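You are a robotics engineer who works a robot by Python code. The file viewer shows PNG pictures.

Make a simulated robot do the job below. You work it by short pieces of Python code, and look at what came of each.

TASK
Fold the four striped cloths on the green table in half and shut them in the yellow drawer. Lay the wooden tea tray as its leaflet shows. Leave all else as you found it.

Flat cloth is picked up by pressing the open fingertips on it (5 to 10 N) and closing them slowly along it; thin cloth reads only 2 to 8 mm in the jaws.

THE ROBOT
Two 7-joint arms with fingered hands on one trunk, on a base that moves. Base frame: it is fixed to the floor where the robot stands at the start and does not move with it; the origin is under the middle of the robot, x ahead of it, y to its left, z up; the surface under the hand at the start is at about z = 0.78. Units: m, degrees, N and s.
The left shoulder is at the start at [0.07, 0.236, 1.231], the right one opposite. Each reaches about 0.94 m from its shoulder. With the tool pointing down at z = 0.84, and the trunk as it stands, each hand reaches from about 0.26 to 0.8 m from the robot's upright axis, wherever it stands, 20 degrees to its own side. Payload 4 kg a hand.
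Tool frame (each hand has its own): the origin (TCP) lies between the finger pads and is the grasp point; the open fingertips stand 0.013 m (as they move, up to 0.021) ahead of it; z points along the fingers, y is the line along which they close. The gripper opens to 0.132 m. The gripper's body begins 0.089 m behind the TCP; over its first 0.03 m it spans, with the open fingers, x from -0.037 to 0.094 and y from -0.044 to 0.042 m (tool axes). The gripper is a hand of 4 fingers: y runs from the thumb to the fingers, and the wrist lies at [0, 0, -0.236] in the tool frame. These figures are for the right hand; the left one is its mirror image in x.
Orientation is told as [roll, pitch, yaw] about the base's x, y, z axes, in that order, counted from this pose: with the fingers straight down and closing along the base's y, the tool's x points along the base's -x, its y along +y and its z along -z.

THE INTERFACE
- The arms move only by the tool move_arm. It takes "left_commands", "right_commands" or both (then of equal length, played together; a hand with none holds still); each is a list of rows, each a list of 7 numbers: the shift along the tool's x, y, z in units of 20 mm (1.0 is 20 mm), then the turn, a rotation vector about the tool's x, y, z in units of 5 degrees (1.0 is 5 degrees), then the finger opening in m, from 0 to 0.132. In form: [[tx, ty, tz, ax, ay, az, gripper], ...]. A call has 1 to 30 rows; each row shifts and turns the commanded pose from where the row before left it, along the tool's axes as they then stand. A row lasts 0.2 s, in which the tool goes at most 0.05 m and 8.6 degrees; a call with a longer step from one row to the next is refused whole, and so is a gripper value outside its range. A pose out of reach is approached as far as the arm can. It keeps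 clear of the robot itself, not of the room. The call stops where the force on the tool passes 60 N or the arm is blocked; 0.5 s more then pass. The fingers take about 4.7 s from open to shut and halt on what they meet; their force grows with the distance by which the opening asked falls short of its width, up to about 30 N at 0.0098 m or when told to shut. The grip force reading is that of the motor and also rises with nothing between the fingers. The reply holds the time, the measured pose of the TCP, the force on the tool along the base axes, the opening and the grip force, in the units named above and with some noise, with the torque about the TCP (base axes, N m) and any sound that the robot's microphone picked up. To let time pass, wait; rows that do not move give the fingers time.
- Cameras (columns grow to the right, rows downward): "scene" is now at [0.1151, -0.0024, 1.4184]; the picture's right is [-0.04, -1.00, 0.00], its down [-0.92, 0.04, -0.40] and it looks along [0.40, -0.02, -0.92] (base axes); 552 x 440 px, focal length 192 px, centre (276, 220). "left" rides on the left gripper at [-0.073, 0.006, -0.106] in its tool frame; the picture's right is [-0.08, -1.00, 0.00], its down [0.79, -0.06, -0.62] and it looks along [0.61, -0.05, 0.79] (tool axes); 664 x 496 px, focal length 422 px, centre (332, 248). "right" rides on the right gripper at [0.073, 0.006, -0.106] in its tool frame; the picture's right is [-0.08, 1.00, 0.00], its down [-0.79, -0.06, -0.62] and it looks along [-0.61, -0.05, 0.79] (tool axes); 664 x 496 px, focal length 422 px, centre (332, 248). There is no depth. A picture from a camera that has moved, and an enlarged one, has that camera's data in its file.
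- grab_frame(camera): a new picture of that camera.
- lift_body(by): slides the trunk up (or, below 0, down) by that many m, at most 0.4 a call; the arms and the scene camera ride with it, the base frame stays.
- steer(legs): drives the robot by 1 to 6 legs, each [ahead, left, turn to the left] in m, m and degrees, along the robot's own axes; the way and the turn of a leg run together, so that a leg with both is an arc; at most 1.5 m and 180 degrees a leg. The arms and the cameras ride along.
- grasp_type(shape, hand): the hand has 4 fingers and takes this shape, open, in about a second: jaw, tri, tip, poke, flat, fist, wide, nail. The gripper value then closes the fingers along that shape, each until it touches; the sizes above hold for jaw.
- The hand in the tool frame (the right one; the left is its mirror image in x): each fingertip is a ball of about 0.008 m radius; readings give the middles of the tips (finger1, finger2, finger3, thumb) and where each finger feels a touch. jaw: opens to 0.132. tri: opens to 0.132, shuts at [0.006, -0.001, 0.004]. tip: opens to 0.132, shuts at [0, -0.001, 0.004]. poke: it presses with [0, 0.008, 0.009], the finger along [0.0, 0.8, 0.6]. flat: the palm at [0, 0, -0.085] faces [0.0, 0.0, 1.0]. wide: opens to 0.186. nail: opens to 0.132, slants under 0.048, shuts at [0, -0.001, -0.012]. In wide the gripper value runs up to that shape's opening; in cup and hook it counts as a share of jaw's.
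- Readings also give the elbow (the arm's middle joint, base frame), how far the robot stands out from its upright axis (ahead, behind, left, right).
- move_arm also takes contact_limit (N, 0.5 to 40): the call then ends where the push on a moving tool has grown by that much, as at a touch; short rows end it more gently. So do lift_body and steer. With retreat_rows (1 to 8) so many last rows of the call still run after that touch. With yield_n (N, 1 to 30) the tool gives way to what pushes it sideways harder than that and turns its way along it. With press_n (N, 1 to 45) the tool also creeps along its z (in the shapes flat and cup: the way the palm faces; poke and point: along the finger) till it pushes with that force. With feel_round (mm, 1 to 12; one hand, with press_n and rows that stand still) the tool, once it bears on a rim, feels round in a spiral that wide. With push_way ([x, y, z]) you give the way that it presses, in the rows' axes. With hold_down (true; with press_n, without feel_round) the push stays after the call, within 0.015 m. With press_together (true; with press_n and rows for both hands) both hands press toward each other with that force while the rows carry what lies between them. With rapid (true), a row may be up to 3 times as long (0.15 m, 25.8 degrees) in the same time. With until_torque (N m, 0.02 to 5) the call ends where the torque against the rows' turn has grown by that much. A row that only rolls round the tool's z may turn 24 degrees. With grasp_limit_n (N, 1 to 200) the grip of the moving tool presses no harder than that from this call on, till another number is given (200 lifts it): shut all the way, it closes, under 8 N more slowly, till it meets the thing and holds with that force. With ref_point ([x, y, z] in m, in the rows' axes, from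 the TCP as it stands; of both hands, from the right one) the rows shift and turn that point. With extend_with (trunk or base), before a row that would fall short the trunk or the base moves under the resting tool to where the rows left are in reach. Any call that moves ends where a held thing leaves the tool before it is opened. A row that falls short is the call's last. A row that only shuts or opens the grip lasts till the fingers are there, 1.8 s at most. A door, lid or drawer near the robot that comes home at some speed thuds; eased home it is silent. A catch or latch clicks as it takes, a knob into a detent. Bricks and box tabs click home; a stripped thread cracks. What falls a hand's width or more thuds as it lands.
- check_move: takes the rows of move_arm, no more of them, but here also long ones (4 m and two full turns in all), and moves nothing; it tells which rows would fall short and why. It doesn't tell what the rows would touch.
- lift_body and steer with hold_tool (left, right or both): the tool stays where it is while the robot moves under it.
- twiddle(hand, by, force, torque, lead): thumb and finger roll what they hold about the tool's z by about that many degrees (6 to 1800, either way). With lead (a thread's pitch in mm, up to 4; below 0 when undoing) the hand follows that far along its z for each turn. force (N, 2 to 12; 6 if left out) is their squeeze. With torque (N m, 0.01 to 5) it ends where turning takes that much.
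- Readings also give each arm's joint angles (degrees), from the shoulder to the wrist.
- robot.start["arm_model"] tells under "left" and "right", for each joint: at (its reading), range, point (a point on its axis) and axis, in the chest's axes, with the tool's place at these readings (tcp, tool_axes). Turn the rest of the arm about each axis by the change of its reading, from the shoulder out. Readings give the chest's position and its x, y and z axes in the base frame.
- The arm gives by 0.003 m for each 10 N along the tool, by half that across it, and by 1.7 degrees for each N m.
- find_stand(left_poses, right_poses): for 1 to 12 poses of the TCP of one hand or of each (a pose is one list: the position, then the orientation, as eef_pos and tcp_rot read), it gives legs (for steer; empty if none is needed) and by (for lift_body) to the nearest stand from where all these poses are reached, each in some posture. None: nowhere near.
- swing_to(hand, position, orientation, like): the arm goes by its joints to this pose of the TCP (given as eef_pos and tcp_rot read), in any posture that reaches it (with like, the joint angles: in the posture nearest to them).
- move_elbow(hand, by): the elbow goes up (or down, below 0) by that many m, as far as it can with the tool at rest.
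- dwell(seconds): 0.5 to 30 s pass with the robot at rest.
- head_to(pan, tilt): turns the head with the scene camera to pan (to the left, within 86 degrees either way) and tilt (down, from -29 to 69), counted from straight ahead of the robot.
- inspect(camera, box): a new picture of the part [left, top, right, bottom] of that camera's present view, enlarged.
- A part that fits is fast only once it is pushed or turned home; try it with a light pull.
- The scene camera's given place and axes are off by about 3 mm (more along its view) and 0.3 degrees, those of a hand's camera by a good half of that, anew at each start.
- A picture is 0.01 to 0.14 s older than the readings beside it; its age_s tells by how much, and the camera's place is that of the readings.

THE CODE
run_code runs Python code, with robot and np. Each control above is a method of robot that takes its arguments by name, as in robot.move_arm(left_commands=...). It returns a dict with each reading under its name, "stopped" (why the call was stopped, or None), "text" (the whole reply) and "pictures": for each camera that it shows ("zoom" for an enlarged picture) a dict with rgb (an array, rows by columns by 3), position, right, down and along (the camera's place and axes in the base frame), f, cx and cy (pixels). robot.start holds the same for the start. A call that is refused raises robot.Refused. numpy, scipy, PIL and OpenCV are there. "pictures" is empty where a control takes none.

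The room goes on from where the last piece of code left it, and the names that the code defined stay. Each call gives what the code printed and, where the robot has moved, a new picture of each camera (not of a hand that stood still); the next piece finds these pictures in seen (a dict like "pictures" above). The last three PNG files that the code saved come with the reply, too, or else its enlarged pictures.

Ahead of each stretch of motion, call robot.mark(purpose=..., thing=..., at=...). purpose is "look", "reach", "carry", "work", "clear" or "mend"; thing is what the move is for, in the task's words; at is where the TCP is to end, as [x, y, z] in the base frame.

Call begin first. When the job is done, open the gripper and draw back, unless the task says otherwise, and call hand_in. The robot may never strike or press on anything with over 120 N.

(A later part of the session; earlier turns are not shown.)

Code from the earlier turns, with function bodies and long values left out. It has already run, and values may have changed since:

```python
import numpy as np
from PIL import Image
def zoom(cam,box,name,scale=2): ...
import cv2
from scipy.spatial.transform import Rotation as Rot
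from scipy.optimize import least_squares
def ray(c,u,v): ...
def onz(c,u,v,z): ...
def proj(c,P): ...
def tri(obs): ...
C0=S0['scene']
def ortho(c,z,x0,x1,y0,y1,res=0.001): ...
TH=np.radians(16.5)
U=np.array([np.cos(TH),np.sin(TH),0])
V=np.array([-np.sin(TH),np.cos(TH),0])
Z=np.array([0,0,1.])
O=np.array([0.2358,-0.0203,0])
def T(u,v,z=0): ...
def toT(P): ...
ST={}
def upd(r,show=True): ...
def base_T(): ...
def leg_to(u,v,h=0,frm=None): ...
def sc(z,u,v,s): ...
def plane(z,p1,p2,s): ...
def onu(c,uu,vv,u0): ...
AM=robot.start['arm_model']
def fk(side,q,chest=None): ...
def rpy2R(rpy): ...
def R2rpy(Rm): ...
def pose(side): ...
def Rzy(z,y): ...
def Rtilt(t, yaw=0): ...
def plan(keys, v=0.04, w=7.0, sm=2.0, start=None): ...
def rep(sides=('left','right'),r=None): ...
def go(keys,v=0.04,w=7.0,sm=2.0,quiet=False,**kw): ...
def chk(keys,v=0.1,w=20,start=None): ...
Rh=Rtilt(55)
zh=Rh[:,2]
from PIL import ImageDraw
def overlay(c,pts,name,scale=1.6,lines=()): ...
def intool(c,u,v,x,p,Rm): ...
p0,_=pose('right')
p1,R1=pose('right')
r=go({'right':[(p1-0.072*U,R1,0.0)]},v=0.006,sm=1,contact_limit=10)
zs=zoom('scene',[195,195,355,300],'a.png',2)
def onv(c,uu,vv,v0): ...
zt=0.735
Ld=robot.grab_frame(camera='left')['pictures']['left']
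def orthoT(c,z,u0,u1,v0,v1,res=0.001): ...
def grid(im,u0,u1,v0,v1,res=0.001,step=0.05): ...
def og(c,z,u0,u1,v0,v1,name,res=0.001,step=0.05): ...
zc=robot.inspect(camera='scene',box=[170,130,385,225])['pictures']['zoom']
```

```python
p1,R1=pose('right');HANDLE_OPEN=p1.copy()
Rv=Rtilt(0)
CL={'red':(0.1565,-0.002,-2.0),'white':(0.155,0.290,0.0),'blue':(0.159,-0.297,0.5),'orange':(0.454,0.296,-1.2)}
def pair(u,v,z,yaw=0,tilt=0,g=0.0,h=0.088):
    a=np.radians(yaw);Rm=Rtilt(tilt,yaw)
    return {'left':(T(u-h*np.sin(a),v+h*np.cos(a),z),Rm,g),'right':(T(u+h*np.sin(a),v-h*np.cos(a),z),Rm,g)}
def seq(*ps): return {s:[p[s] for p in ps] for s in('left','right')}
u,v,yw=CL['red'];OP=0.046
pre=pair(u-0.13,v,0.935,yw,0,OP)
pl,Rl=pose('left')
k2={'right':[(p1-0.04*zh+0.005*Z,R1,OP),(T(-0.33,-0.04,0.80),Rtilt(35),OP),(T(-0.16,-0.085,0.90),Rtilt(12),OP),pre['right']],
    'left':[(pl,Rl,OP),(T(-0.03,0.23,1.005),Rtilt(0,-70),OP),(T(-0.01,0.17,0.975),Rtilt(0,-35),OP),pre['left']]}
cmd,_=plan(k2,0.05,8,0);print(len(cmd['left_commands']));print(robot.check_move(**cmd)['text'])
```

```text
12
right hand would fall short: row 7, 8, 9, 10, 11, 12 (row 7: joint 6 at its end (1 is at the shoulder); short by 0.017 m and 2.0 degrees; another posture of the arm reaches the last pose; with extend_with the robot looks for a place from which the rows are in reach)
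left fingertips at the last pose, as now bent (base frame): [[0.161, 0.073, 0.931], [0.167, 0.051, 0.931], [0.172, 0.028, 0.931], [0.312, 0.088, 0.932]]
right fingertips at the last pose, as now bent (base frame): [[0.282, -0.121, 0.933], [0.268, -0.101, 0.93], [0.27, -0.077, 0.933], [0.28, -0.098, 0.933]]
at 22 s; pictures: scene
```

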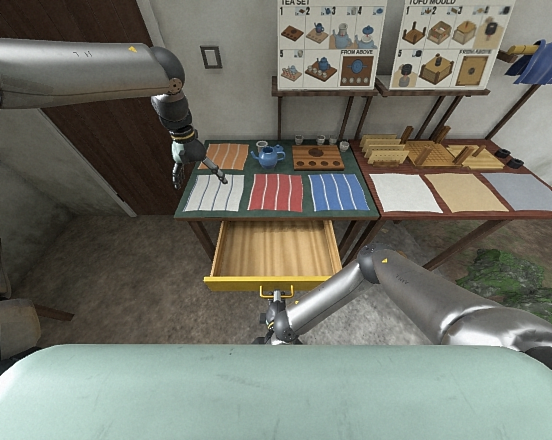

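```python
def ik(side,P,Rm,q0,chest_pos=None,ca=None,wq=0.0005):
    if chest_pos is None: chest_pos=np.array(ST['chest position']);ca=np.array(ST['chest axes']).T
    Pc=ca.T@(P-chest_pos);Rc=ca.T@Rm;lo,hi=np.array(AM[side]['range']).T
    q0=np.clip(q0,lo+1e-3,hi-1e-3)
    def f(q):
        p,Rt,_=fk(side,q)
        return np.concatenate([(p-Pc)*10,Rot.from_matrix(Rt@Rc.T).as_rotvec()*2,wq*np.radians(q-q0)*10])
    s=least_squares(f,q0,bounds=(lo,hi));e=f(s.x)
    return s.x,np.linalg.norm(e[:3])/10,np.degrees(np.linalg.norm(e[3:6])/2)
q=np.array(ST['right_joint angles'])
for k in k2['right']:
    q,e1,e2=ik('right',k[0],k[1],q);print(np.round(q),round(e1,4),round(e2,2))
def ck(keys,v=0.04,w=7,sm=0,start=None):
    cmd,_=plan(keys,v,w,sm,start)
    t=robot.check_move(**cmd)['text'];print(len(next(iter(cmd.values()))),[l for l in t.split('\n') if 'fingertips at' not in l])
ck(k2)
ck(k2,0.03,5)
k3=dict(k2);k3['right']=[(p1-0.04*zh+0.005*Z,R1,OP),(T(-0.30,-0.04,0.81),Rtilt(50),OP),(T(-0.12,-0.085,0.90),Rtilt(30),OP),pre['right']]
ck(k3)
k4=dict(k2);k4['right']=[(p1-0.04*zh+0.005*Z,R1,OP),(T(-0.27,-0.10,0.80),Rtilt(45),OP),(T(-0.10,-0.12,0.88),Rtilt(25),OP),pre['right']]
ck(k4)
```

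```text
[  49.    9. -125.  110.  -32. -109.  -24.] 0.0 0.0
[  34.   33.  -92.  135.  -12. -102.  -77.] 0.0 0.0
[  13.   -0.  -23.  120.    0. -115. -157.] 0.0119 5.77
[  52.  -10.   -8.   63.    0. -115. -165.] 0.0033 0.42
14 ['right hand would fall short: row 8, 9, 10, 11, 12, 13, 14 (row 8: joint 6 at its end (1 is at the shoulder); short by 0.008 m and 1.0 degrees; another posture of the arm reaches the last pose; with extend_with the robot looks for a place from which the rows are in reach)']
20 ['right hand would fall short: row 12, 13, 14, 15, 16, 17, 18, 19, 20 (row 12: joint 6 at its end (1 is at the shoulder); short by 0.025 m and 3.0 degrees; another posture of the arm reaches the last pose; with extend_with the robot looks for a place from which the rows are in reach)']
14 ['right hand would fall short: row 12, 13, 14 (row 12: joint 6 at its end (1 is at the shoulder); short by 0.008 m and 2.0 degrees; another posture of the arm reaches the last pose; with extend_with the robot looks for a place from which the rows are in reach)']
15 ['right hand would fall short: row 13, 14, 15 (row 13: joint 6 at its end (1 is at the shoulder); short by 0.007 m and 1.0 degrees; another posture of the arm reaches the last pose; with extend_with the robot looks for a place from which the rows are in reach)']
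at 22 s; pictures: scene
```

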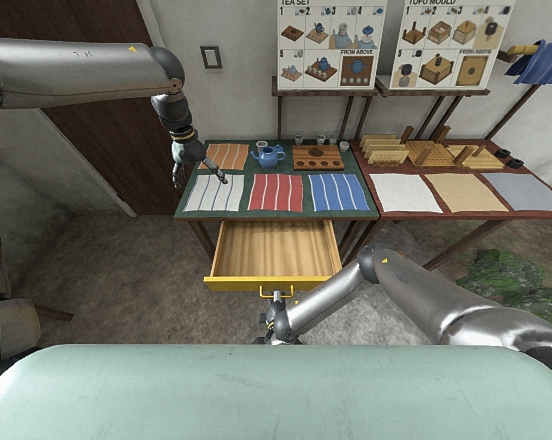

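```python
def chest_at(ur,vr,dz=0,h=0):
    Rz=Rot.from_rotvec(Z*(TH+np.radians(h))).as_matrix()
    return T(ur,vr,1.2313+dz)+Rz@np.array([0.0046,0,0]),Rz
def family(side,P,Rm,cp,ca,n=40,seed=0):
    rng=np.random.default_rng(seed);lo,hi=np.array(AM[side]['range']).T;out=[]
    for i in range(n):
        q,e1,e2=ik(side,P,Rm,rng.uniform(lo,hi),cp,ca)
        if e1<0.001 and e2<0.5:
            el=fk(side,q)[2][3];out.append((el[2],el[1],q,np.min(np.minimum(q-lo,hi-q))))
    out.sort(key=lambda a:a[0]);return out
def showfam(*a,**k):
    o=family(*a,**k);last=None
    for ez,ey,q,m in o:
        if last is None or np.abs(q-last).max()>18: print('  elbow z %.2f y %.2f margin %.0f'%(ez,ey,m),np.round(q));last=q
    if not o: print('  none')
cp,ca=chest_at(-0.53,0,-0.10)
print('pre');showfam('right',T(0.155,-0.088,0.835),Rv,cp,ca)
print('lift');showfam('right',T(0.10,-0.088,0.93),Rv,cp,ca)
print('lay');showfam('right',T(-0.2,-0.088,0.67),Rv,cp,ca)
print('lay tilt');showfam('right',T(-0.15,-0.088,0.67),Rtilt(35),cp,ca)
```

```text
pre
  elbow z 0.03 y -0.18 margin 0 [  96.   -4. -113.   29.  -84.   23.  -57.]
  elbow z 0.07 y -0.12 margin 0 [107. -23. 145.  49.  61.  43.  61.]
  elbow z 0.10 y -0.19 margin 0 [ 110.   -4. -147.   55.  -47.   48.  -22.]
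lift
  elbow z 0.12 y -0.26 margin 0 [ 111.    9. -111.   63.  -84.   27.  -38.]
  elbow z 0.17 y -0.24 margin 12 [ 123.    4. -135.   72.  -59.   44.  -23.]
  elbow z 0.20 y -0.22 margin 0 [ 129.    0. -147.   76.  -41.   50.  -12.]
lay
  elbow z -0.35 y -0.24 margin 0 [ -12.    3.  -26.  126.   -5. -115. -149.]
  elbow z -0.34 y -0.30 margin 0 [  -5.   13.  -38.  126.   17. -115. -156.]
  elbow z -0.11 y -0.36 margin 0 [ 70.  27. -99. 122. -84. -25.   5.]
  elbow z 0.09 y -0.22 margin 0 [ 110.   -0. -147.  126.  -31.  -11.   19.]
lay tilt
  elbow z -0.34 y -0.23 margin 0 [-17.   3. -49. 127.  84. -55. 134.]
  elbow z -0.32 y -0.36 margin 0 [  7.  25. -46. 127. -84. -94. -46.]
  elbow z -0.29 y -0.41 margin 15 [ 16.  34. -60. 129. -59. -91. -56.]
  elbow z -0.27 y -0.09 margin 0 [-35. -23. -29. 129.  55. -46. 123.]
  elbow z -0.26 y -0.43 margin 14 [ 23.  39. -70. 130. -40. -89. -65.]
  elbow z -0.24 y -0.44 margin 14 [ 30.  41. -82. 130. -21. -89. -75.]
  elbow z -0.22 y -0.44 margin 13 [ 39.  42. -96. 131.   1. -88. -86.]
  elbow z -0.04 y -0.20 margin 0 [  86.   -3. -136.  127.  -84.  -55.   54.]
at 22 s; pictures: none, as the robot has not moved
```

```python
def fkT(side,q,cp=None,ca=None):
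    if cp is None: cp=np.array(ST['chest position']);ca=np.array(ST['chest axes']).T
    P,Rt,pts=fk(side,q);return ca@P+cp,ca@Rt,pts@ca.T+cp
def simswing(side,qa,qb,n=9):
    for s in np.linspace(0,1,n):
        P,Rt,pts=fkT(side,qa+(qb-qa)*s);print('  ',toT(P),'z',np.round([Rt[:,2]@U,Rt[:,2]@V,Rt[2,2]],2),'elb',toT(pts[3]),'wr',toT(pts[5]))
qn=np.array(ST['right_joint angles'])
UP=T(-0.335,-0.01,0.79)
qa,_,_=ik('right',UP,Rtilt(55),qn);print(qa)
qb,e1,e2=ik('right',pre['right'][0],pre['right'][1],np.array([110,3,-130,55,-65,38,-30.]));print(qb,e1,e2)
simswing('right',qa,qb)
ck({'right':[(p1-0.04*zh+0.005*Z,R1,OP),(UP,Rtilt(55),OP)]})
ck({'left':k2['left']})
```

```text
[  55.273    12.6436 -125.1573  124.6424  -17.1449 -115.      -39.9481]
[ 105.9642   -1.7333 -135.1826   48.936   -63.1737   41.202   -33.8733] 5.975310484174995e-07 0.0002728509914098849
   [-0.335 -0.01   0.79 ] z [ 0.82  0.   -0.57] elb [-0.3186 -0.2834  1.02  ] wr [-0.5286 -0.0101  0.9255]
   [-0.2812  0.0222  0.743 ] z [ 0.78  0.11 -0.62] elb [-0.296  -0.2729  1.0502] wr [-0.4648 -0.0049  0.8894]
   [-0.2232  0.031   0.7052] z [ 0.7   0.16 -0.69] elb [-0.277  -0.2625  1.083 ] wr [-0.3893 -0.0057  0.8692]
   [-0.1621  0.0178  0.6838] z [ 0.61  0.12 -0.78] elb [-0.2619 -0.252   1.1178] wr [-0.3067 -0.0117  0.8684]
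   [-0.1024 -0.0115  0.6856] z [ 0.51  0.05 -0.86] elb [-0.2511 -0.2415  1.1543] wr [-0.2221 -0.0222  0.8891]
   [-0.0502 -0.0471  0.7139] z [ 0.39 -0.05 -0.92] elb [-0.2446 -0.231   1.1917] wr [-0.1413 -0.0362  0.9317]
   [-0.0111 -0.0779  0.7676] z [ 0.25 -0.11 -0.96] elb [-0.2425 -0.2205  1.2297] wr [-0.0701 -0.0528  0.995 ]
   [ 0.013  -0.0941  0.8426] z [ 0.11 -0.1  -0.99] elb [-0.2448 -0.2101  1.2676] wr [-0.0137 -0.071   1.0763]
   [ 0.0234 -0.0899  0.935 ] z [ 0. -0. -1.] elb [-0.2516 -0.1996  1.3048] wr [ 0.0235 -0.09    1.1713]
4 ['right hand would fall short: row 4 (row 4: joint 6 at its end (1 is at the shoulder); short by 0.005 m and 0.0 degrees; another posture of the arm reaches the last pose; with extend_with the robot looks for a place from which the rows are in reach)']
13 ['every row is in reach']
at 22 s; pictures: scene
```

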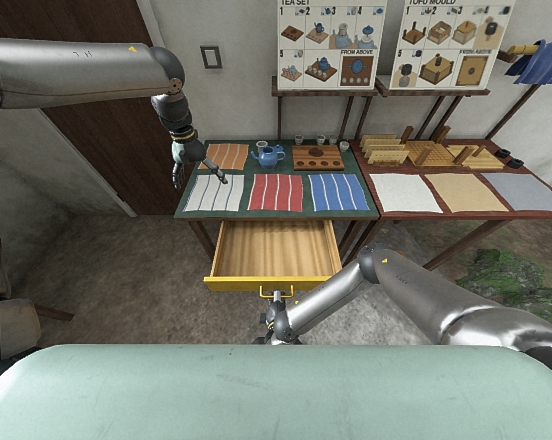

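```python
def lean(t,s,yaw=0):
    # as Rtilt, and the fingers also point s degrees to the left
    return Rot.from_rotvec(U*np.radians(s)).as_matrix()@Rtilt(t,yaw)
def simrows(side,keys,q0=None,cp=None,ca=None,start=None,every=2):
    _,path=plan({side:keys},0.04,7,0,start);q=np.array(ST[side+'_joint angles']) if q0 is None else q0
    for i,(P,Rm) in enumerate(path[side]):
        q,e1,e2=ik(side,P,Rm,q,cp,ca)
        if i%every==0 or i==len(path[side])-1: print('  ',toT(P),np.round(q),round(e1,3))
    return q
b0=(p1-0.04*zh+0.005*Z,R1,OP)
for name,ks in {
 'A':[b0,(T(-0.345,-0.03,0.76),lean(25,20),OP),(T(-0.28,-0.06,0.84),lean(5,20),OP),pre['right']],
 'B':[b0,(T(-0.345,-0.03,0.77),lean(35,30),OP),(T(-0.2,-0.06,0.86),lean(15,25),OP),pre['right']],
 'C':[b0,(T(-0.35,-0.08,0.75),lean(20,0),OP),(T(-0.3,-0.12,0.83),lean(0,0),OP),pre['right']],
 }.items():
    print(name);simrows('right',ks,every=3);ck({'right':ks})
```

```text
A
   [-0.333  -0.0006  0.7097] [  49.    9. -126.  109.  -32. -108.  -23.] 0.0
   [-0.3412 -0.0162  0.738 ] [  57.   22. -121.  126.  -33.  -90.  -23.] 0.0
   [-0.335  -0.0346  0.7723] [  71.   34. -118.  135.  -40.  -60.  -12.] 0.0
   [-0.264  -0.0616  0.845 ] [  90.   40. -109.  127.  -55.  -14.   -8.] 0.0
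   [-0.1562 -0.0722  0.8787] [  97.   31. -107.  106.  -63.    2.  -14.] 0.0
   [-0.0484 -0.0829  0.9125] [ 101.   17. -111.   76.  -70.   16.  -28.] 0.0
   [ 0.0234 -0.0899  0.935 ] [ 102.   -1. -126.   43.  -73.   35.  -42.] 0.0
18 ['every row is in reach']
B
   [-0.3337 -0.0006  0.7103] [  49.    9. -126.  110.  -32. -108.  -23.] 0.0
   [-0.3414 -0.0167  0.7442] [  66.   12. -135.  126.  -33.  -94.   -2.] 0.0
   [-0.3253 -0.0341  0.7822] [  84.  -10. -147.  134.  -84.  -82.   86.] 0.005
   [-0.2281 -0.0542  0.8426] [ 111.   28. -146.  131.  -14.  -28.   -8.] 0.0
   [-0.1223 -0.0704  0.8861] [ 120.   20. -142.  110.  -26.    6.   -2.] 0.0
   [-0.013  -0.0851  0.9228] [ 117.    3. -147.   76.  -35.   37.   -9.] 0.0
   [ 0.0234 -0.0899  0.935 ] [ 111.   -3. -147.   56.  -47.   48.  -20.] 0.0
17 ['right hand would fall short: row 7, 8, 9, 10, 11, 12, 13, 14, 15, 16, 17 (row 7: joint 3, 5 at its end (1 is at the shoulder); short by 0.01 m and 2.0 degrees; another posture of the arm reaches the last pose; with extend_with the robot looks for a place from which the rows are in reach)']
C
   [-0.3337 -0.0006  0.7103] [  49.    9. -126.  110.  -32. -108.  -23.] 0.0
   [-0.3443 -0.0454  0.7339] [  39.   31. -102.  126.  -28.  -96.  -52.] 0.0
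   [-0.337  -0.0904  0.7708] [  -9.   25.  -44.  134.    2. -100. -133.] 0.0
   [-0.2701 -0.1172  0.8397] [  -7.    2.  -20.  131.    0. -115. -160.] 0.017
   [-0.16   -0.107   0.8754] [  11.   -3.  -16.  114.    0. -115. -163.] 0.024
   [-0.0499 -0.0968  0.9112] [  34.   -8.  -12.   88.    0. -115. -164.] 0.023
   [ 0.0234 -0.0899  0.935 ] [  52.  -10.   -8.   63.    0. -115. -165.] 0.003
18 ['right hand would fall short: row 9, 10, 11, 12, 13, 14, 15, 16, 17, 18 (row 9: joint 6 at its end (1 is at the shoulder); short by 0.025 m and 5.0 degrees; another posture of the arm reaches the last pose; with extend_with the robot looks for a place from which the rows are in reach)']
at 22 s; pictures: scene
```

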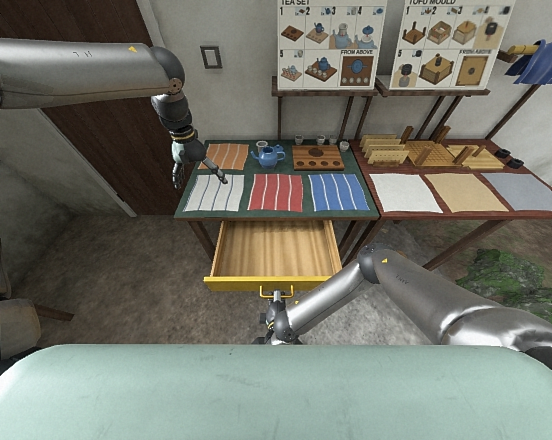

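```python
robot.mark(purpose='clear',thing='yellow drawer handle',at=list(b0[0]))
r=upd(robot.move_arm(right_commands=[[0,0,0,0,0,0,0.032]]));rep(['right'],r)
kA={'right':[(b0[0],R1,0.04),(T(-0.345,-0.03,0.76),lean(25,20),OP),(T(-0.28,-0.06,0.84),lean(5,20),OP),pre['right']],
    'left':[(pl,Rl,OP),(T(-0.03,0.23,1.005),Rtilt(0,-70),OP),(T(-0.02,0.19,0.985),Rtilt(0,-50),OP),pre['left']]}
ck(kA,0.035,6.5,2)
robot.mark(purpose='reach',thing='red striped cloth',at=list(T(u,v-0.088,0.795)))
r=go(kA,v=[0.025,0.03,0.035,0.04],w=6.5,sm=2)
if not r['stopped']:
    r=upd(robot.steer(legs=[leg_to(-0.531,0.0)]));rep(r=r)
```

```text
| right_touch: [-, -, -, [-0.0011, -0.0244, 0.0138]]
  | right joints allow a turn about the tool's z of: [220.0, -180.0]
right T [-0.3017 -0.0014  0.6837] rpyT [-54.5   0.   89.9] F [-4.5  0.8 -2. ] w 0.0319 gf 0.1 q [52.2, 6.9, -128.1, 103.7, -33.1, -101.6, -19.4] elb [-0.3294 -0.2505  1.0018]
t 25.1 base [-0.6613  0.0024 -0.1   ] chest z 1.2305
22 ['every row is in reach']
  | left joints allow a turn about the tool's z of: [140.0, -230.0]
  | right joints allow a turn about the tool's z of: [220.0, -150.0]
right T [ 0.0124 -0.0866  0.9381] rpyT [ 0.1 -0.2 88.5] F [ 0.2  0.  -0.3] w 0.0459 gf 0.1 q [103.2, 2.2, -120.9, 49.9, -74.5, 29.5, -40.5] elb [-0.2495 -0.2199  1.295 ]
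left T [0.0289 0.0862 0.9353] rpyT [ 0.1 -0.1 87.9] F [-0.2  0.2 -0.2] w 0.0468 gf 0.0 q [101.7, -3.2, -125.9, 39.9, -74.3, 35.0, -47.6] elb [-0.2494  0.1932  1.283 ]
t 30.5 base [-0.6612  0.0025 -0.1   ] chest z 1.2309
left T [0.1601 0.0838 0.9351] rpyT [ 0.2 -0.1 88. ] F [-0.3 -0.1 -0.2] w 0.0468 gf 0.1 q [100.2, -3.8, -122.7, 36.6, -77.6, 32.5, -51.0] elb [-0.1177  0.1865  1.275 ]
right T [ 0.1442 -0.0884  0.9377] rpyT [ 0.1 -0.2 88.6] F [-0.4  0.3  0.4] w 0.0459 gf 0.1 q [103.3, 2.2, -120.9, 49.9, -74.5, 29.5, -40.5] elb [-0.1188 -0.2222  1.295 ]
t 33.2 base [-0.5335 -0.0007  0.2   ] chest z 1.2306
at 33 s; pictures: scene, right, left
```

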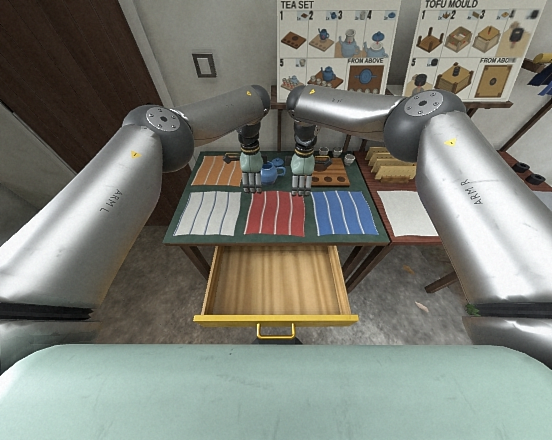

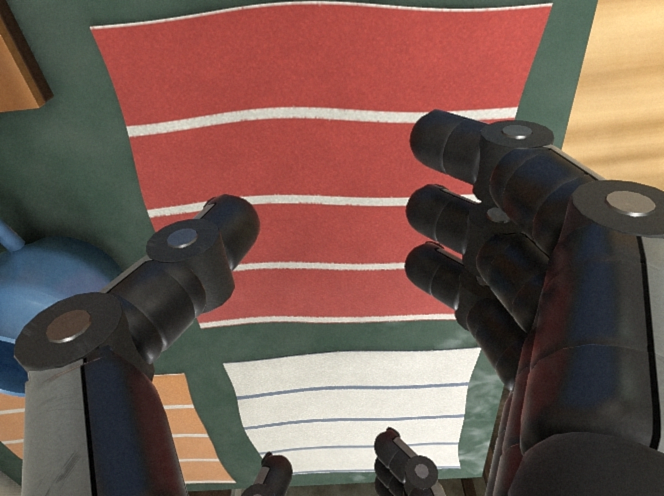

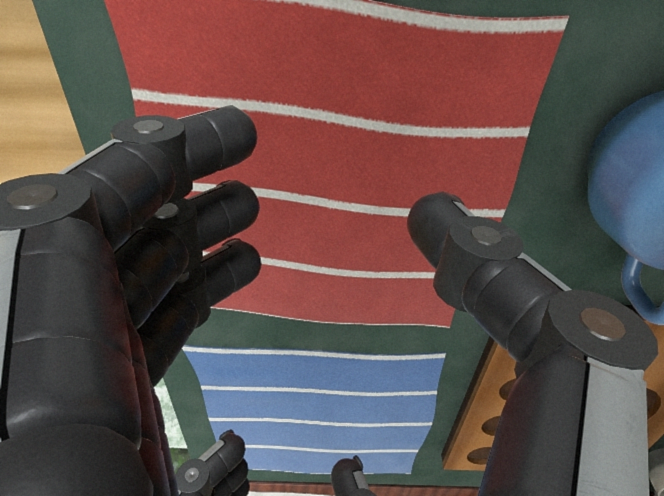

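```python
Lr=seen['left'];Rr=seen['right'];Cr=seen['scene']
a=grid(orthoT(Lr,0.781,-0.02,0.33,-0.2,0.2,0.0007),-0.02,0.33,-0.2,0.2,0.0007);b=grid(orthoT(Rr,0.781,-0.02,0.33,-0.2,0.2,0.0007),-0.02,0.33,-0.2,0.2,0.0007)
def side_by_side(ims,name):
    W=sum(i.width for i in ims);H=max(i.height for i in ims);o=Image.new('RGB',(W,H));x=0
    for i in ims: o.paste(i,(x,0));x+=i.width
    o.save(name)
side_by_side([a,b],'a.png')
print('R: far-right,near-right',toT(onz(Rr,91,27,0.781)),toT(onz(Rr,553,4,0.781)),'stripe1',toT(onz(Rr,127,132,0.781)),toT(onz(Rr,517,113,0.781)))
print('L: far-left',toT(onz(Lr,568,16,0.781)),'stripe3',toT(onz(Lr,529,132,0.781)),toT(onz(Lr,133,95,0.781)))
print(toT(tri([(Rr,127,132),(Lr,476,277)])[0]),toT(tri([(Rr,91,27),(Lr,450,327)])[0]),toT(tri([(Rr,201,328),(Lr,568,16)])[0]))
```

```text
R: far-right,near-right [ 0.2758 -0.1268  0.781 ] [ 0.0198 -0.112   0.781 ] stripe1 [ 0.2804 -0.0653  0.781 ] [ 0.0292 -0.0521  0.781 ]
L: far-left [0.2869 0.1208 0.781 ] stripe3 [0.2874 0.0544 0.781 ] [0.0377 0.067  0.781 ]
[ 0.2805 -0.0666  0.7852] [ 0.2739 -0.1275  0.7858] [0.2854 0.1213 0.7849]
at 33 s; pictures: a.png
```

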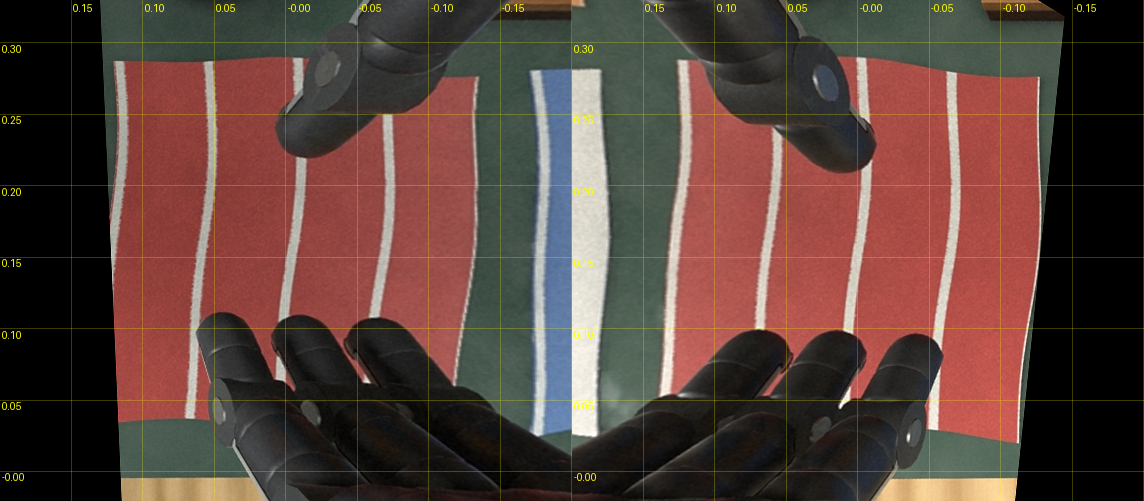

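```python
r=upd(robot.lift_body(by=-0.10))
r=go(seq(pair(0.156,-0.001,0.806,-3,0,OP)),v=0.015,sm=1.5)
still=lambda g,n:[[0,0,0,0,0,0,g]]*n
r=upd(robot.move_arm(left_commands=still(OP,7),right_commands=still(OP,7),press_n=7));rep(r=r)
```

```text
| left joints allow a turn about the tool's z of: [140.0, -230.0]
  | right joints allow a turn about the tool's z of: [220.0, -150.0]
left T [0.1612 0.0865 0.8059] rpyT [-0.2 -0.2 86.9] F [ 0.2 -0.1  0. ] w 0.0468 gf 0.0 q [98.7, -3.0, -125.8, 39.2, -72.2, 32.8, -48.2] elb [-0.116   0.1923  1.1649]
right T [ 0.1519 -0.0888  0.8049] rpyT [ 0.3 -0.1 87.1] F [-0.3  0.2 -0.5] w 0.0459 gf 0.0 q [99.2, -0.3, -123.0, 43.9, -72.6, 30.1, -41.0] elb [-0.1156 -0.2074  1.169 ]
t 36.7 base [-0.5336 -0.0007  0.2   ] chest z 1.1302
  | left joints allow a turn about the tool's z of: [140.0, -240.0]
  | right joints allow a turn about the tool's z of: [220.0, -150.0]
left T [0.1615 0.0865 0.7964] rpyT [-0.1 -0.1 87. ] F [ 0.6 -1.3 10.1] w 0.0443 gf 0.2 q [97.4, -4.0, -127.1, 36.9, -71.3, 33.9, -48.7] elb [-0.1169  0.1861  1.1562]
right T [ 0.1518 -0.0894  0.797 ] rpyT [ 0.1  0.1 87. ] F [-0.1  0.   8.2] w 0.0459 gf 0.1 q [98.2, -0.9, -123.7, 42.7, -72.0, 30.0, -41.1] elb [-0.1153 -0.2031  1.163 ]
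t 38.8 base [-0.5335 -0.0007  0.2   ] chest z 1.1304
at 39 s; pictures: scene, right, left
```

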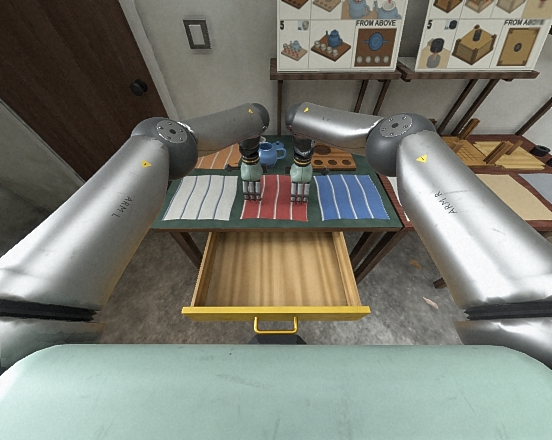

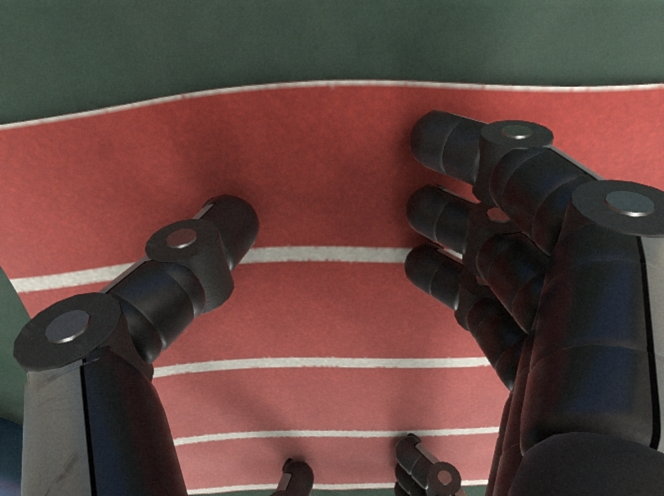

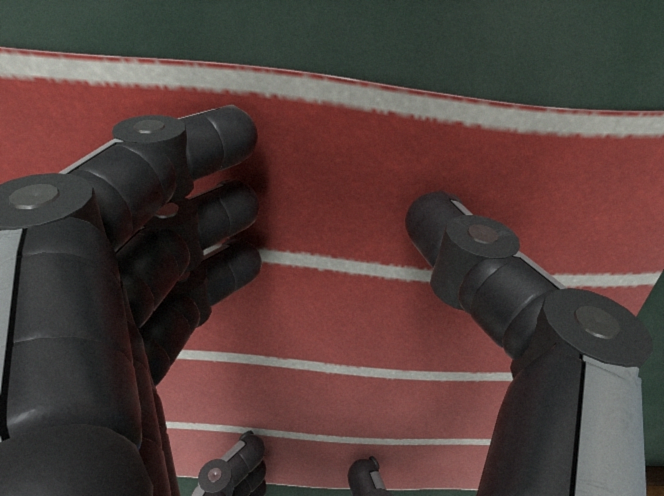

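```python
print(r['text'])
za=zoom('right',[170,90,520,330],'a.png',1.6)
```

```text
clock: 38.8
left_eef_pos: [0.3661, 0.1085, 0.7964]
left_tcp_rot: [-0.1, -0.1, 103.5]
left_ft_force: [0.9, -1.1, 10.1]
left_mean force: [0.28, -0.7, 4.96]
left_torque: [-0.04, -0.01, -0.01]
left_width: 0.0443
left_finger_force: 0.2
left_shape: jaw
left_fingertips: [[-0.0227, 0.0312, 0.0052], [0.0, 0.0311, 0.0049], [0.0234, 0.0312, 0.0047], [-0.0005, -0.0319, 0.0048]]
left_joint angles: [97.4, -4.0, -127.1, 36.9, -71.3, 33.9, -48.7]
left_elbow: [0.0709, 0.1249, 1.1562]
right_eef_pos: [0.4067, -0.0629, 0.797]
right_tcp_rot: [0.1, 0.1, 103.5]
right_ft_force: [-0.1, 0.0, 8.2]
right_mean force: [-0.14, -0.2, 5.07]
right_torque: [-0.13, 0.09, -0.01]
right_width: 0.0459
right_finger_force: 0.1
right_shape: jaw
right_fingertips: [[0.0229, 0.0306, 0.0052], [0.0003, 0.0311, 0.0053], [-0.0234, 0.0307, 0.0052], [0.0004, -0.033, 0.0044]]
right_joint angles: [98.2, -0.9, -123.7, 42.7, -72.0, 30.0, -41.1]
right_elbow: [0.1829, -0.2478, 1.163]
left joints allow a turn about the tool's z of: [140.0, -240.0]
right joints allow a turn about the tool's z of: [220.0, -150.0]
trunk travel left (down, up): [-0.61, 0.33]
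robot x, y, heading: [-0.2755, -0.1725, 16.7]
stands out: [0.76, 0.29, 0.3, 0.3]
chest position: [-0.2696, -0.1701, 1.1304]
chest axes: [[0.959, 0.2833, -0.003], [-0.2833, 0.959, 0.0002], [0.0029, 0.0007, 1.0]]
head pan, tilt: [0.0, 51.9]
at 39 s; pictures: a.png
```

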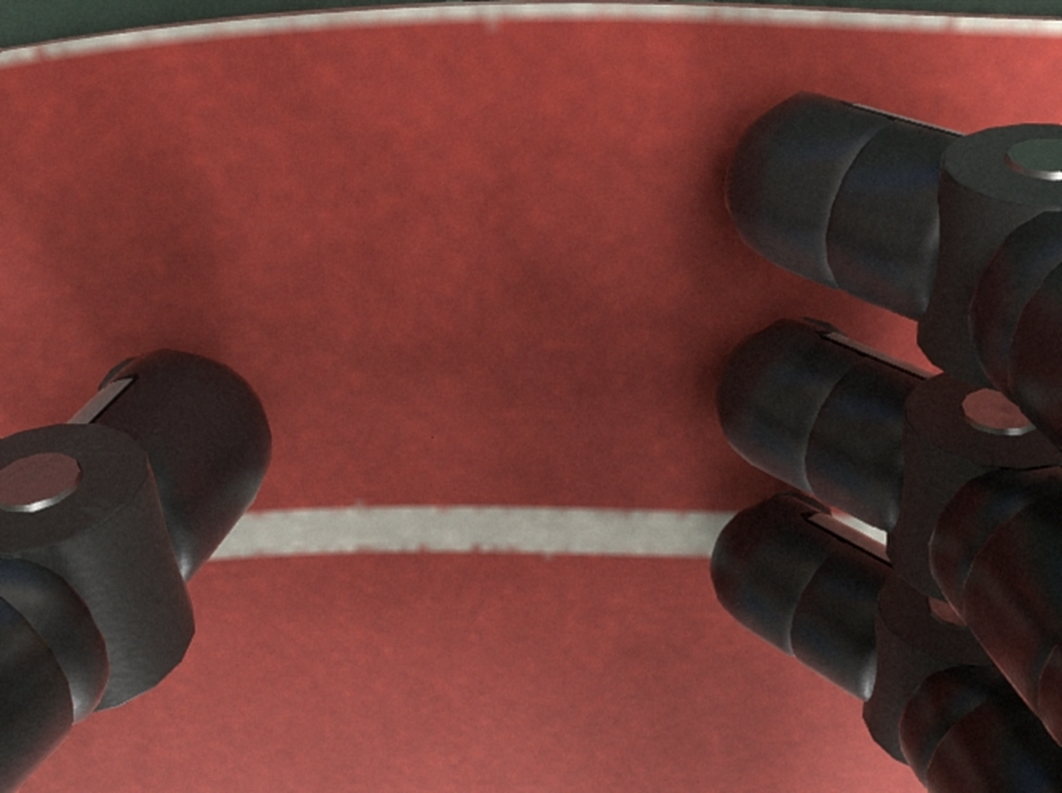

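```python
robot.mark(purpose='work',thing='red striped cloth',at=list(pose('right')[0]))
def closing(op):
    gs=list(np.arange(op-0.004,0.013,-0.004))+[0.0]*4
    return [[0,0,0,0,0,0,float(g)] for g in gs]
r=upd(robot.move_arm(left_commands=closing(OP),right_commands=closing(OP),press_n=7));rep(r=r)
print(ST['left_fingertips'],ST['right_fingertips'])
zs=zoom('scene',[215,150,335,240],'a.png',2)
```

```text
STOPPED: stopped in row 10 (right hand): the held thing left the tool; the commanded pose is now the measured one
  | left joints allow a turn about the tool's z of: [140.0, -240.0]
  | right joints allow a turn about the tool's z of: [220.0, -150.0]
  | stopped in row 10 (right hand): the held thing left the tool; the commanded pose is now the measured one
left T [0.1621 0.0837 0.7973] rpyT [-0.2  0.  86.7] F [ 0.3 -2.9  3.9] w 0.0037 gf 29.8 q [97.5, -4.0, -126.8, 37.3, -71.3, 33.6, -48.6] elb [-0.1167  0.1861  1.1572]
right T [ 0.1518 -0.0887  0.7976] rpyT [ 0.3 -0.1 87. ] F [-3.   0.1  4.3] w 0.0 gf 0.2 q [98.3, -0.9, -123.6, 42.7, -72.1, 30.2, -41.1] elb [-0.1153 -0.2031  1.163 ]
t 42.9 base [-0.5335 -0.0007  0.1   ] chest z 1.1299
[[-0.0228, -0.004, -0.0012], [0.0008, 0.0148, 0.0052], [0.0231, 0.001, 0.0011], [0.0, 0.0039, -0.0047]] [[0.0235, 0.006, 0.0049], [-0.0002, 0.0107, 0.0066], [-0.0226, 0.0037, 0.0052], [-0.0001, -0.0052, 0.0027]]
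at 43 s; pictures: scene, right, left, a.png
```

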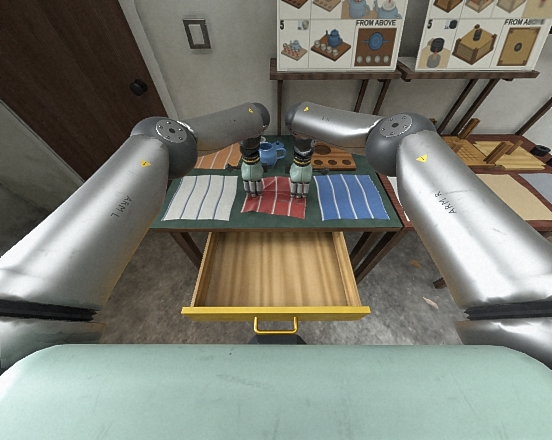

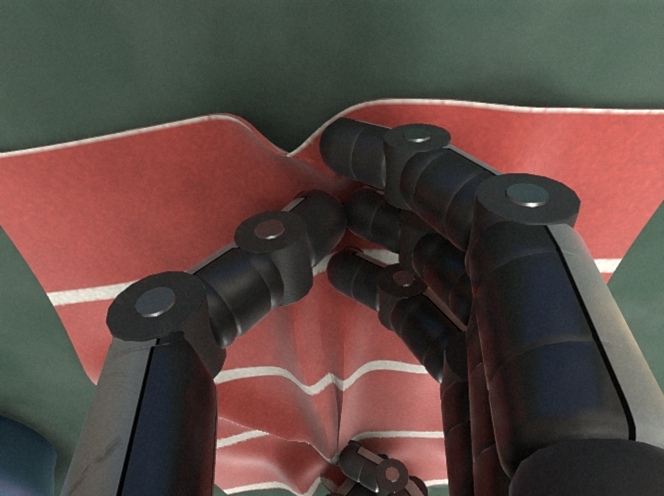

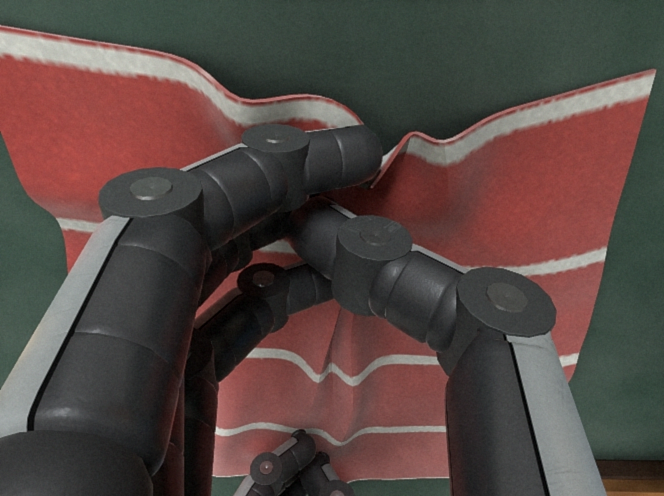

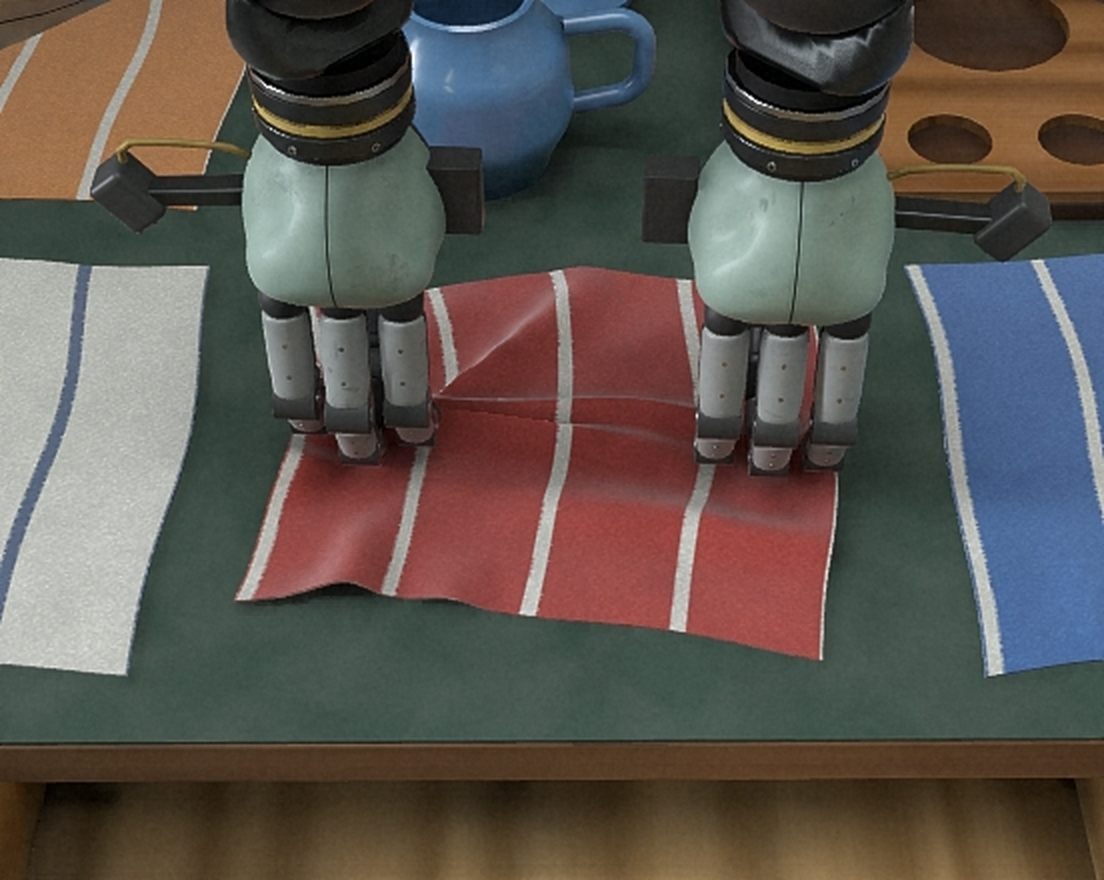

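```python
za=zoom('right',[200,70,480,330],'a.png',1.6)
zb=zoom('left',[200,70,480,330],'b.png',1.6)
zb=zoom('right',[250,380,450,496],'c.png',1.6)
```

```text
at 46 s; pictures: a.png, b.png, c.png
```

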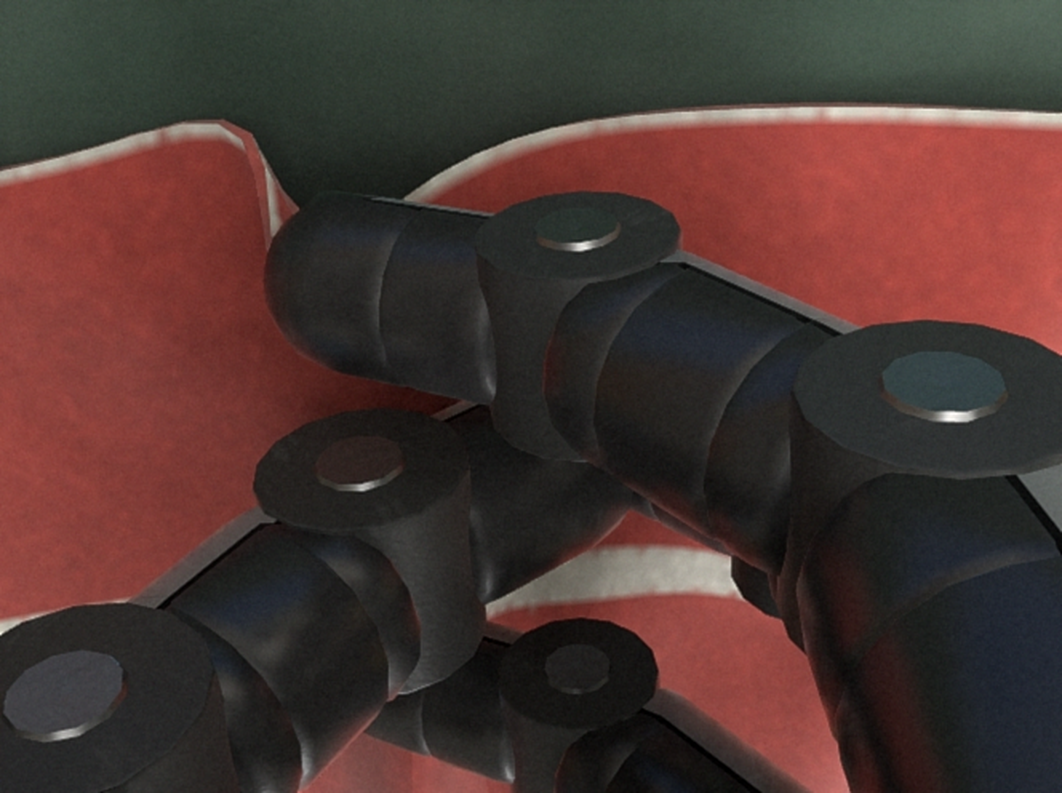

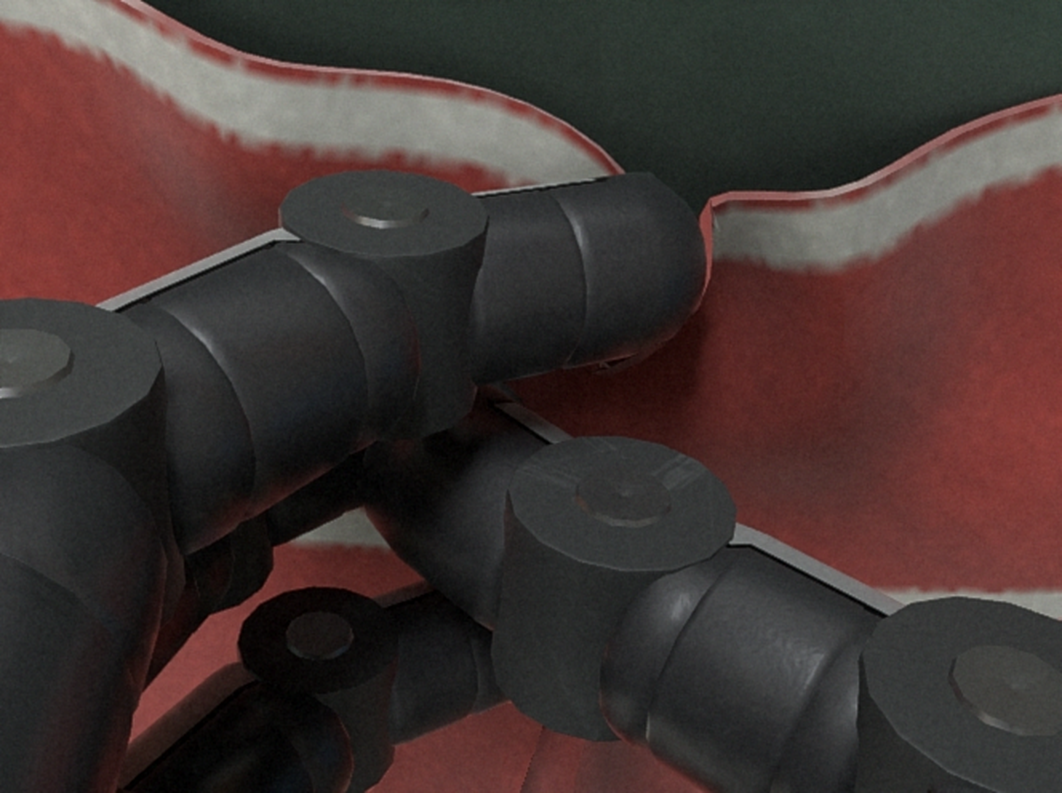

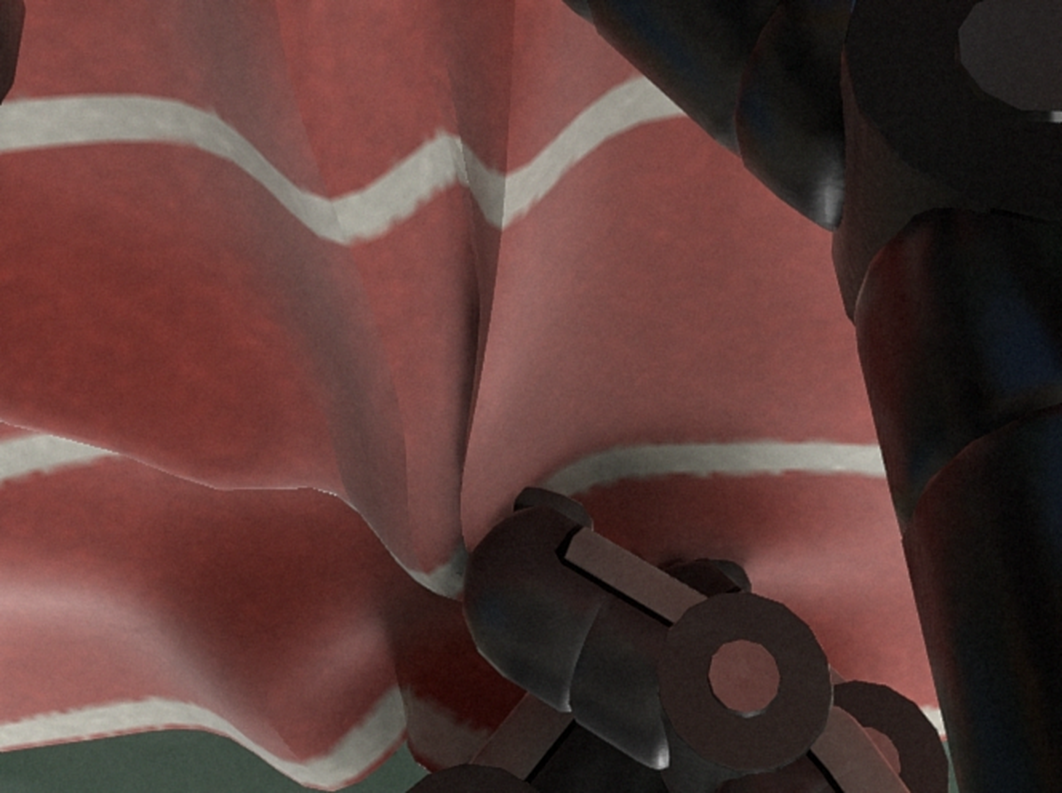

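```python
robot.mark(purpose='work',thing='red striped cloth',at=list(T(0.13,-0.089,0.935)))
r=go(seq(pair(0.152,-0.001,0.86,-2,0,0.0),pair(0.135,-0.001,0.935,0,0,0.0)),v=0.014,sm=2)
print(ST['left_fingertips'],ST['right_fingertips'])
zs=zoom('scene',[215,130,335,240],'a.png',2)
```

```text
| left joints allow a turn about the tool's z of: [150.0, -210.0]
  | right joints allow a turn about the tool's z of: [220.0, -150.0]
left T [0.135  0.0892 0.9326] rpyT [ 0.   0.1 90.2] F [-0.1 -0.3 -0.5] w 0.0 gf 30.1 q [116.0, 1.3, -128.1, 55.1, -74.2, 42.1, -38.9] elb [-0.1393  0.2189  1.265 ]
right T [ 0.1352 -0.0894  0.9327] rpyT [-0.2  0.  89.8] F [ 0.   0.  -0.8] w 0.0 gf 2.9 q [115.3, 1.6, -126.3, 54.5, -75.9, 40.4, -40.0] elb [-0.1383 -0.2205  1.262 ]
t 49.1 base [-0.5336 -0.0007  0.2   ] chest z 1.1297
[[-0.0229, -0.0139, -0.0021], [-0.0001, 0.0169, 0.0089], [0.0232, -0.0129, -0.003], [0.0007, 0.0057, -0.001]] [[0.023, 0.0028, 0.0039], [0.0002, 0.0089, 0.0074], [-0.023, 0.0026, 0.0045], [-0.0007, -0.0049, 0.0011]]
at 49 s; pictures: scene, right, left, a.png
```

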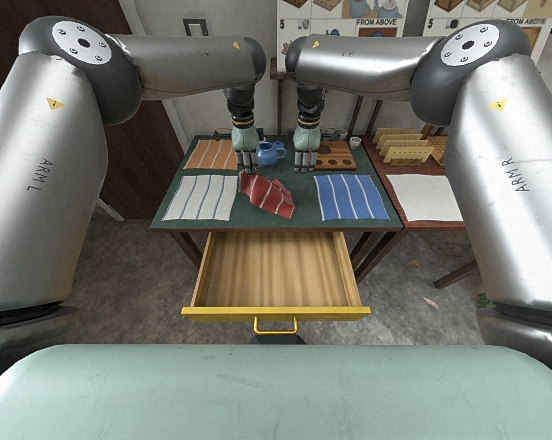

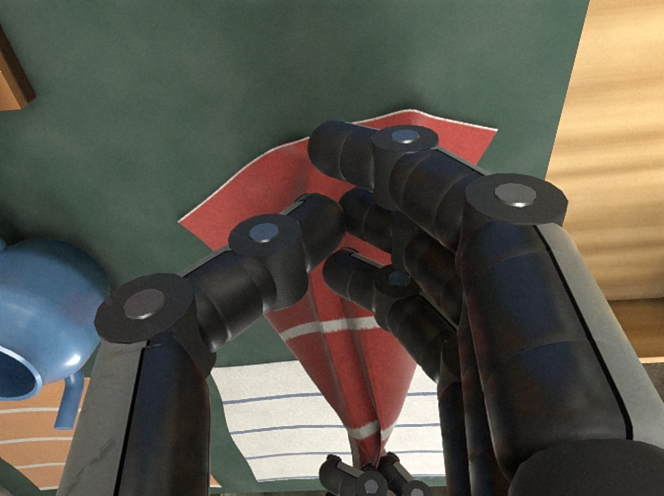

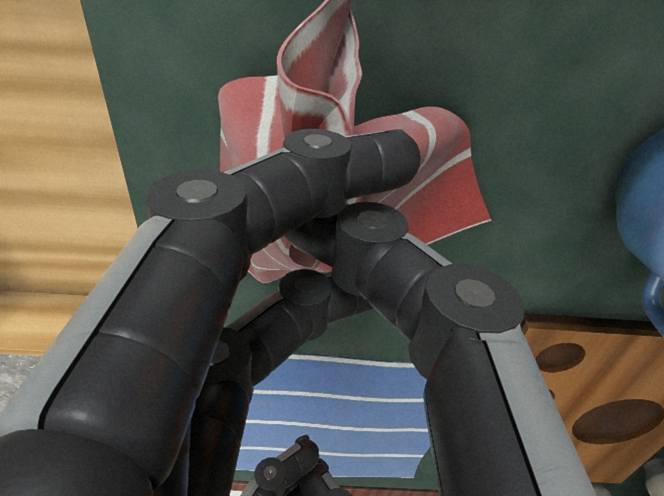

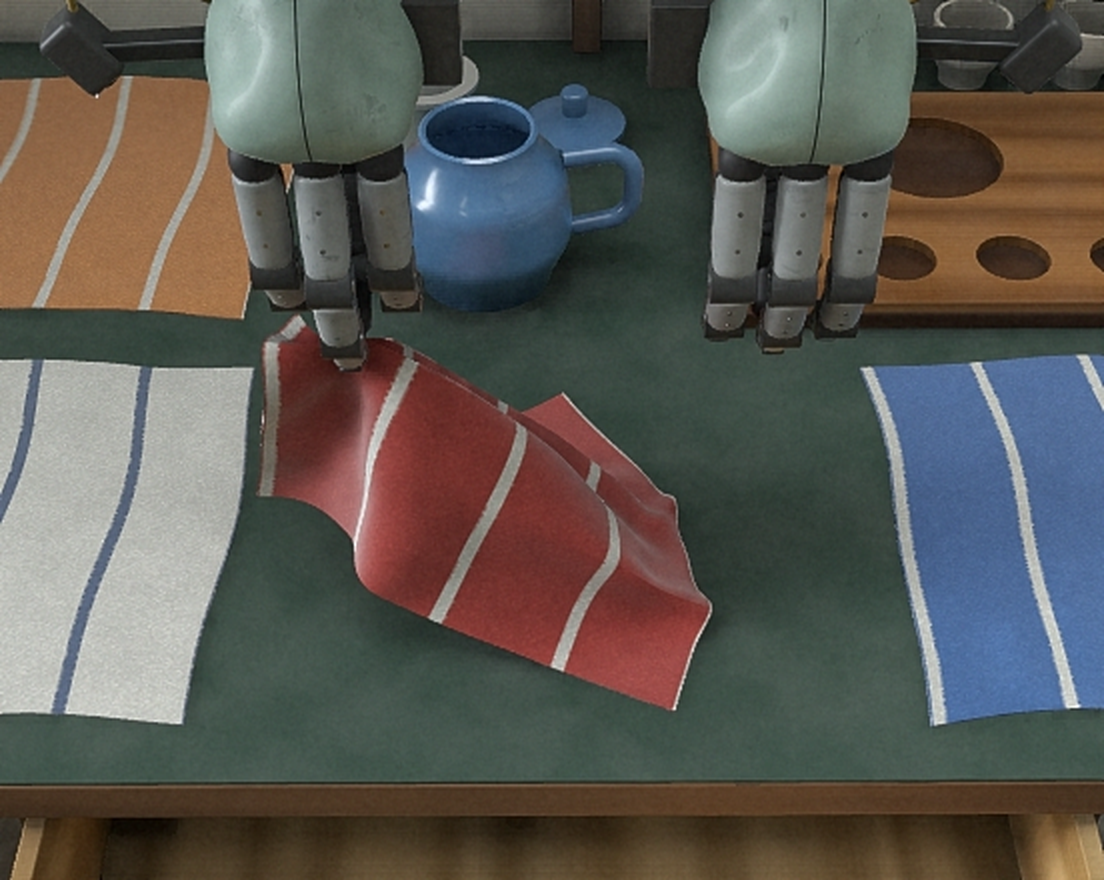

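```python
Rm_=seen['right'];Lm_=seen['left']
za=zoom('right',[150,70,520,350],'a.png',1.6)
print('near-right',toT(onz(Rm_,497,130,0.784)),toT(tri([(Rm_,497,130),(zs,337.5,355)])[0]))
print('far-right',toT(onz(Rm_,179,221,0.784)),toT(tri([(Rm_,179,221),(zs,281.5,197)])[0]))
for nm,a,b in[('bump near',(412,110),(355,303)),('bump far',(272,147),(337.5,249))]:
    X,e=tri([(Rm_,*a),(zs,*b)]);print(nm,toT(X),e)
og(Rm_,0.79,0,0.3,-0.2,0.1,'b.png',0.0004,0.02)
```

```text
near-right [ 0.0345 -0.0494  0.784 ] [ 0.0341 -0.0509  0.7841]
far-right [0.2556 0.0026 0.784 ] [ 0.2532 -0.0002  0.7851]
bump near [ 0.0895 -0.0704  0.7927] [0.000612252244674088, 0.0006122522446740012]
bump far [ 0.1747 -0.0548  0.7853] [0.005127979057070212, 0.005127979057070163]
at 50 s; pictures: a.png, b.png
```

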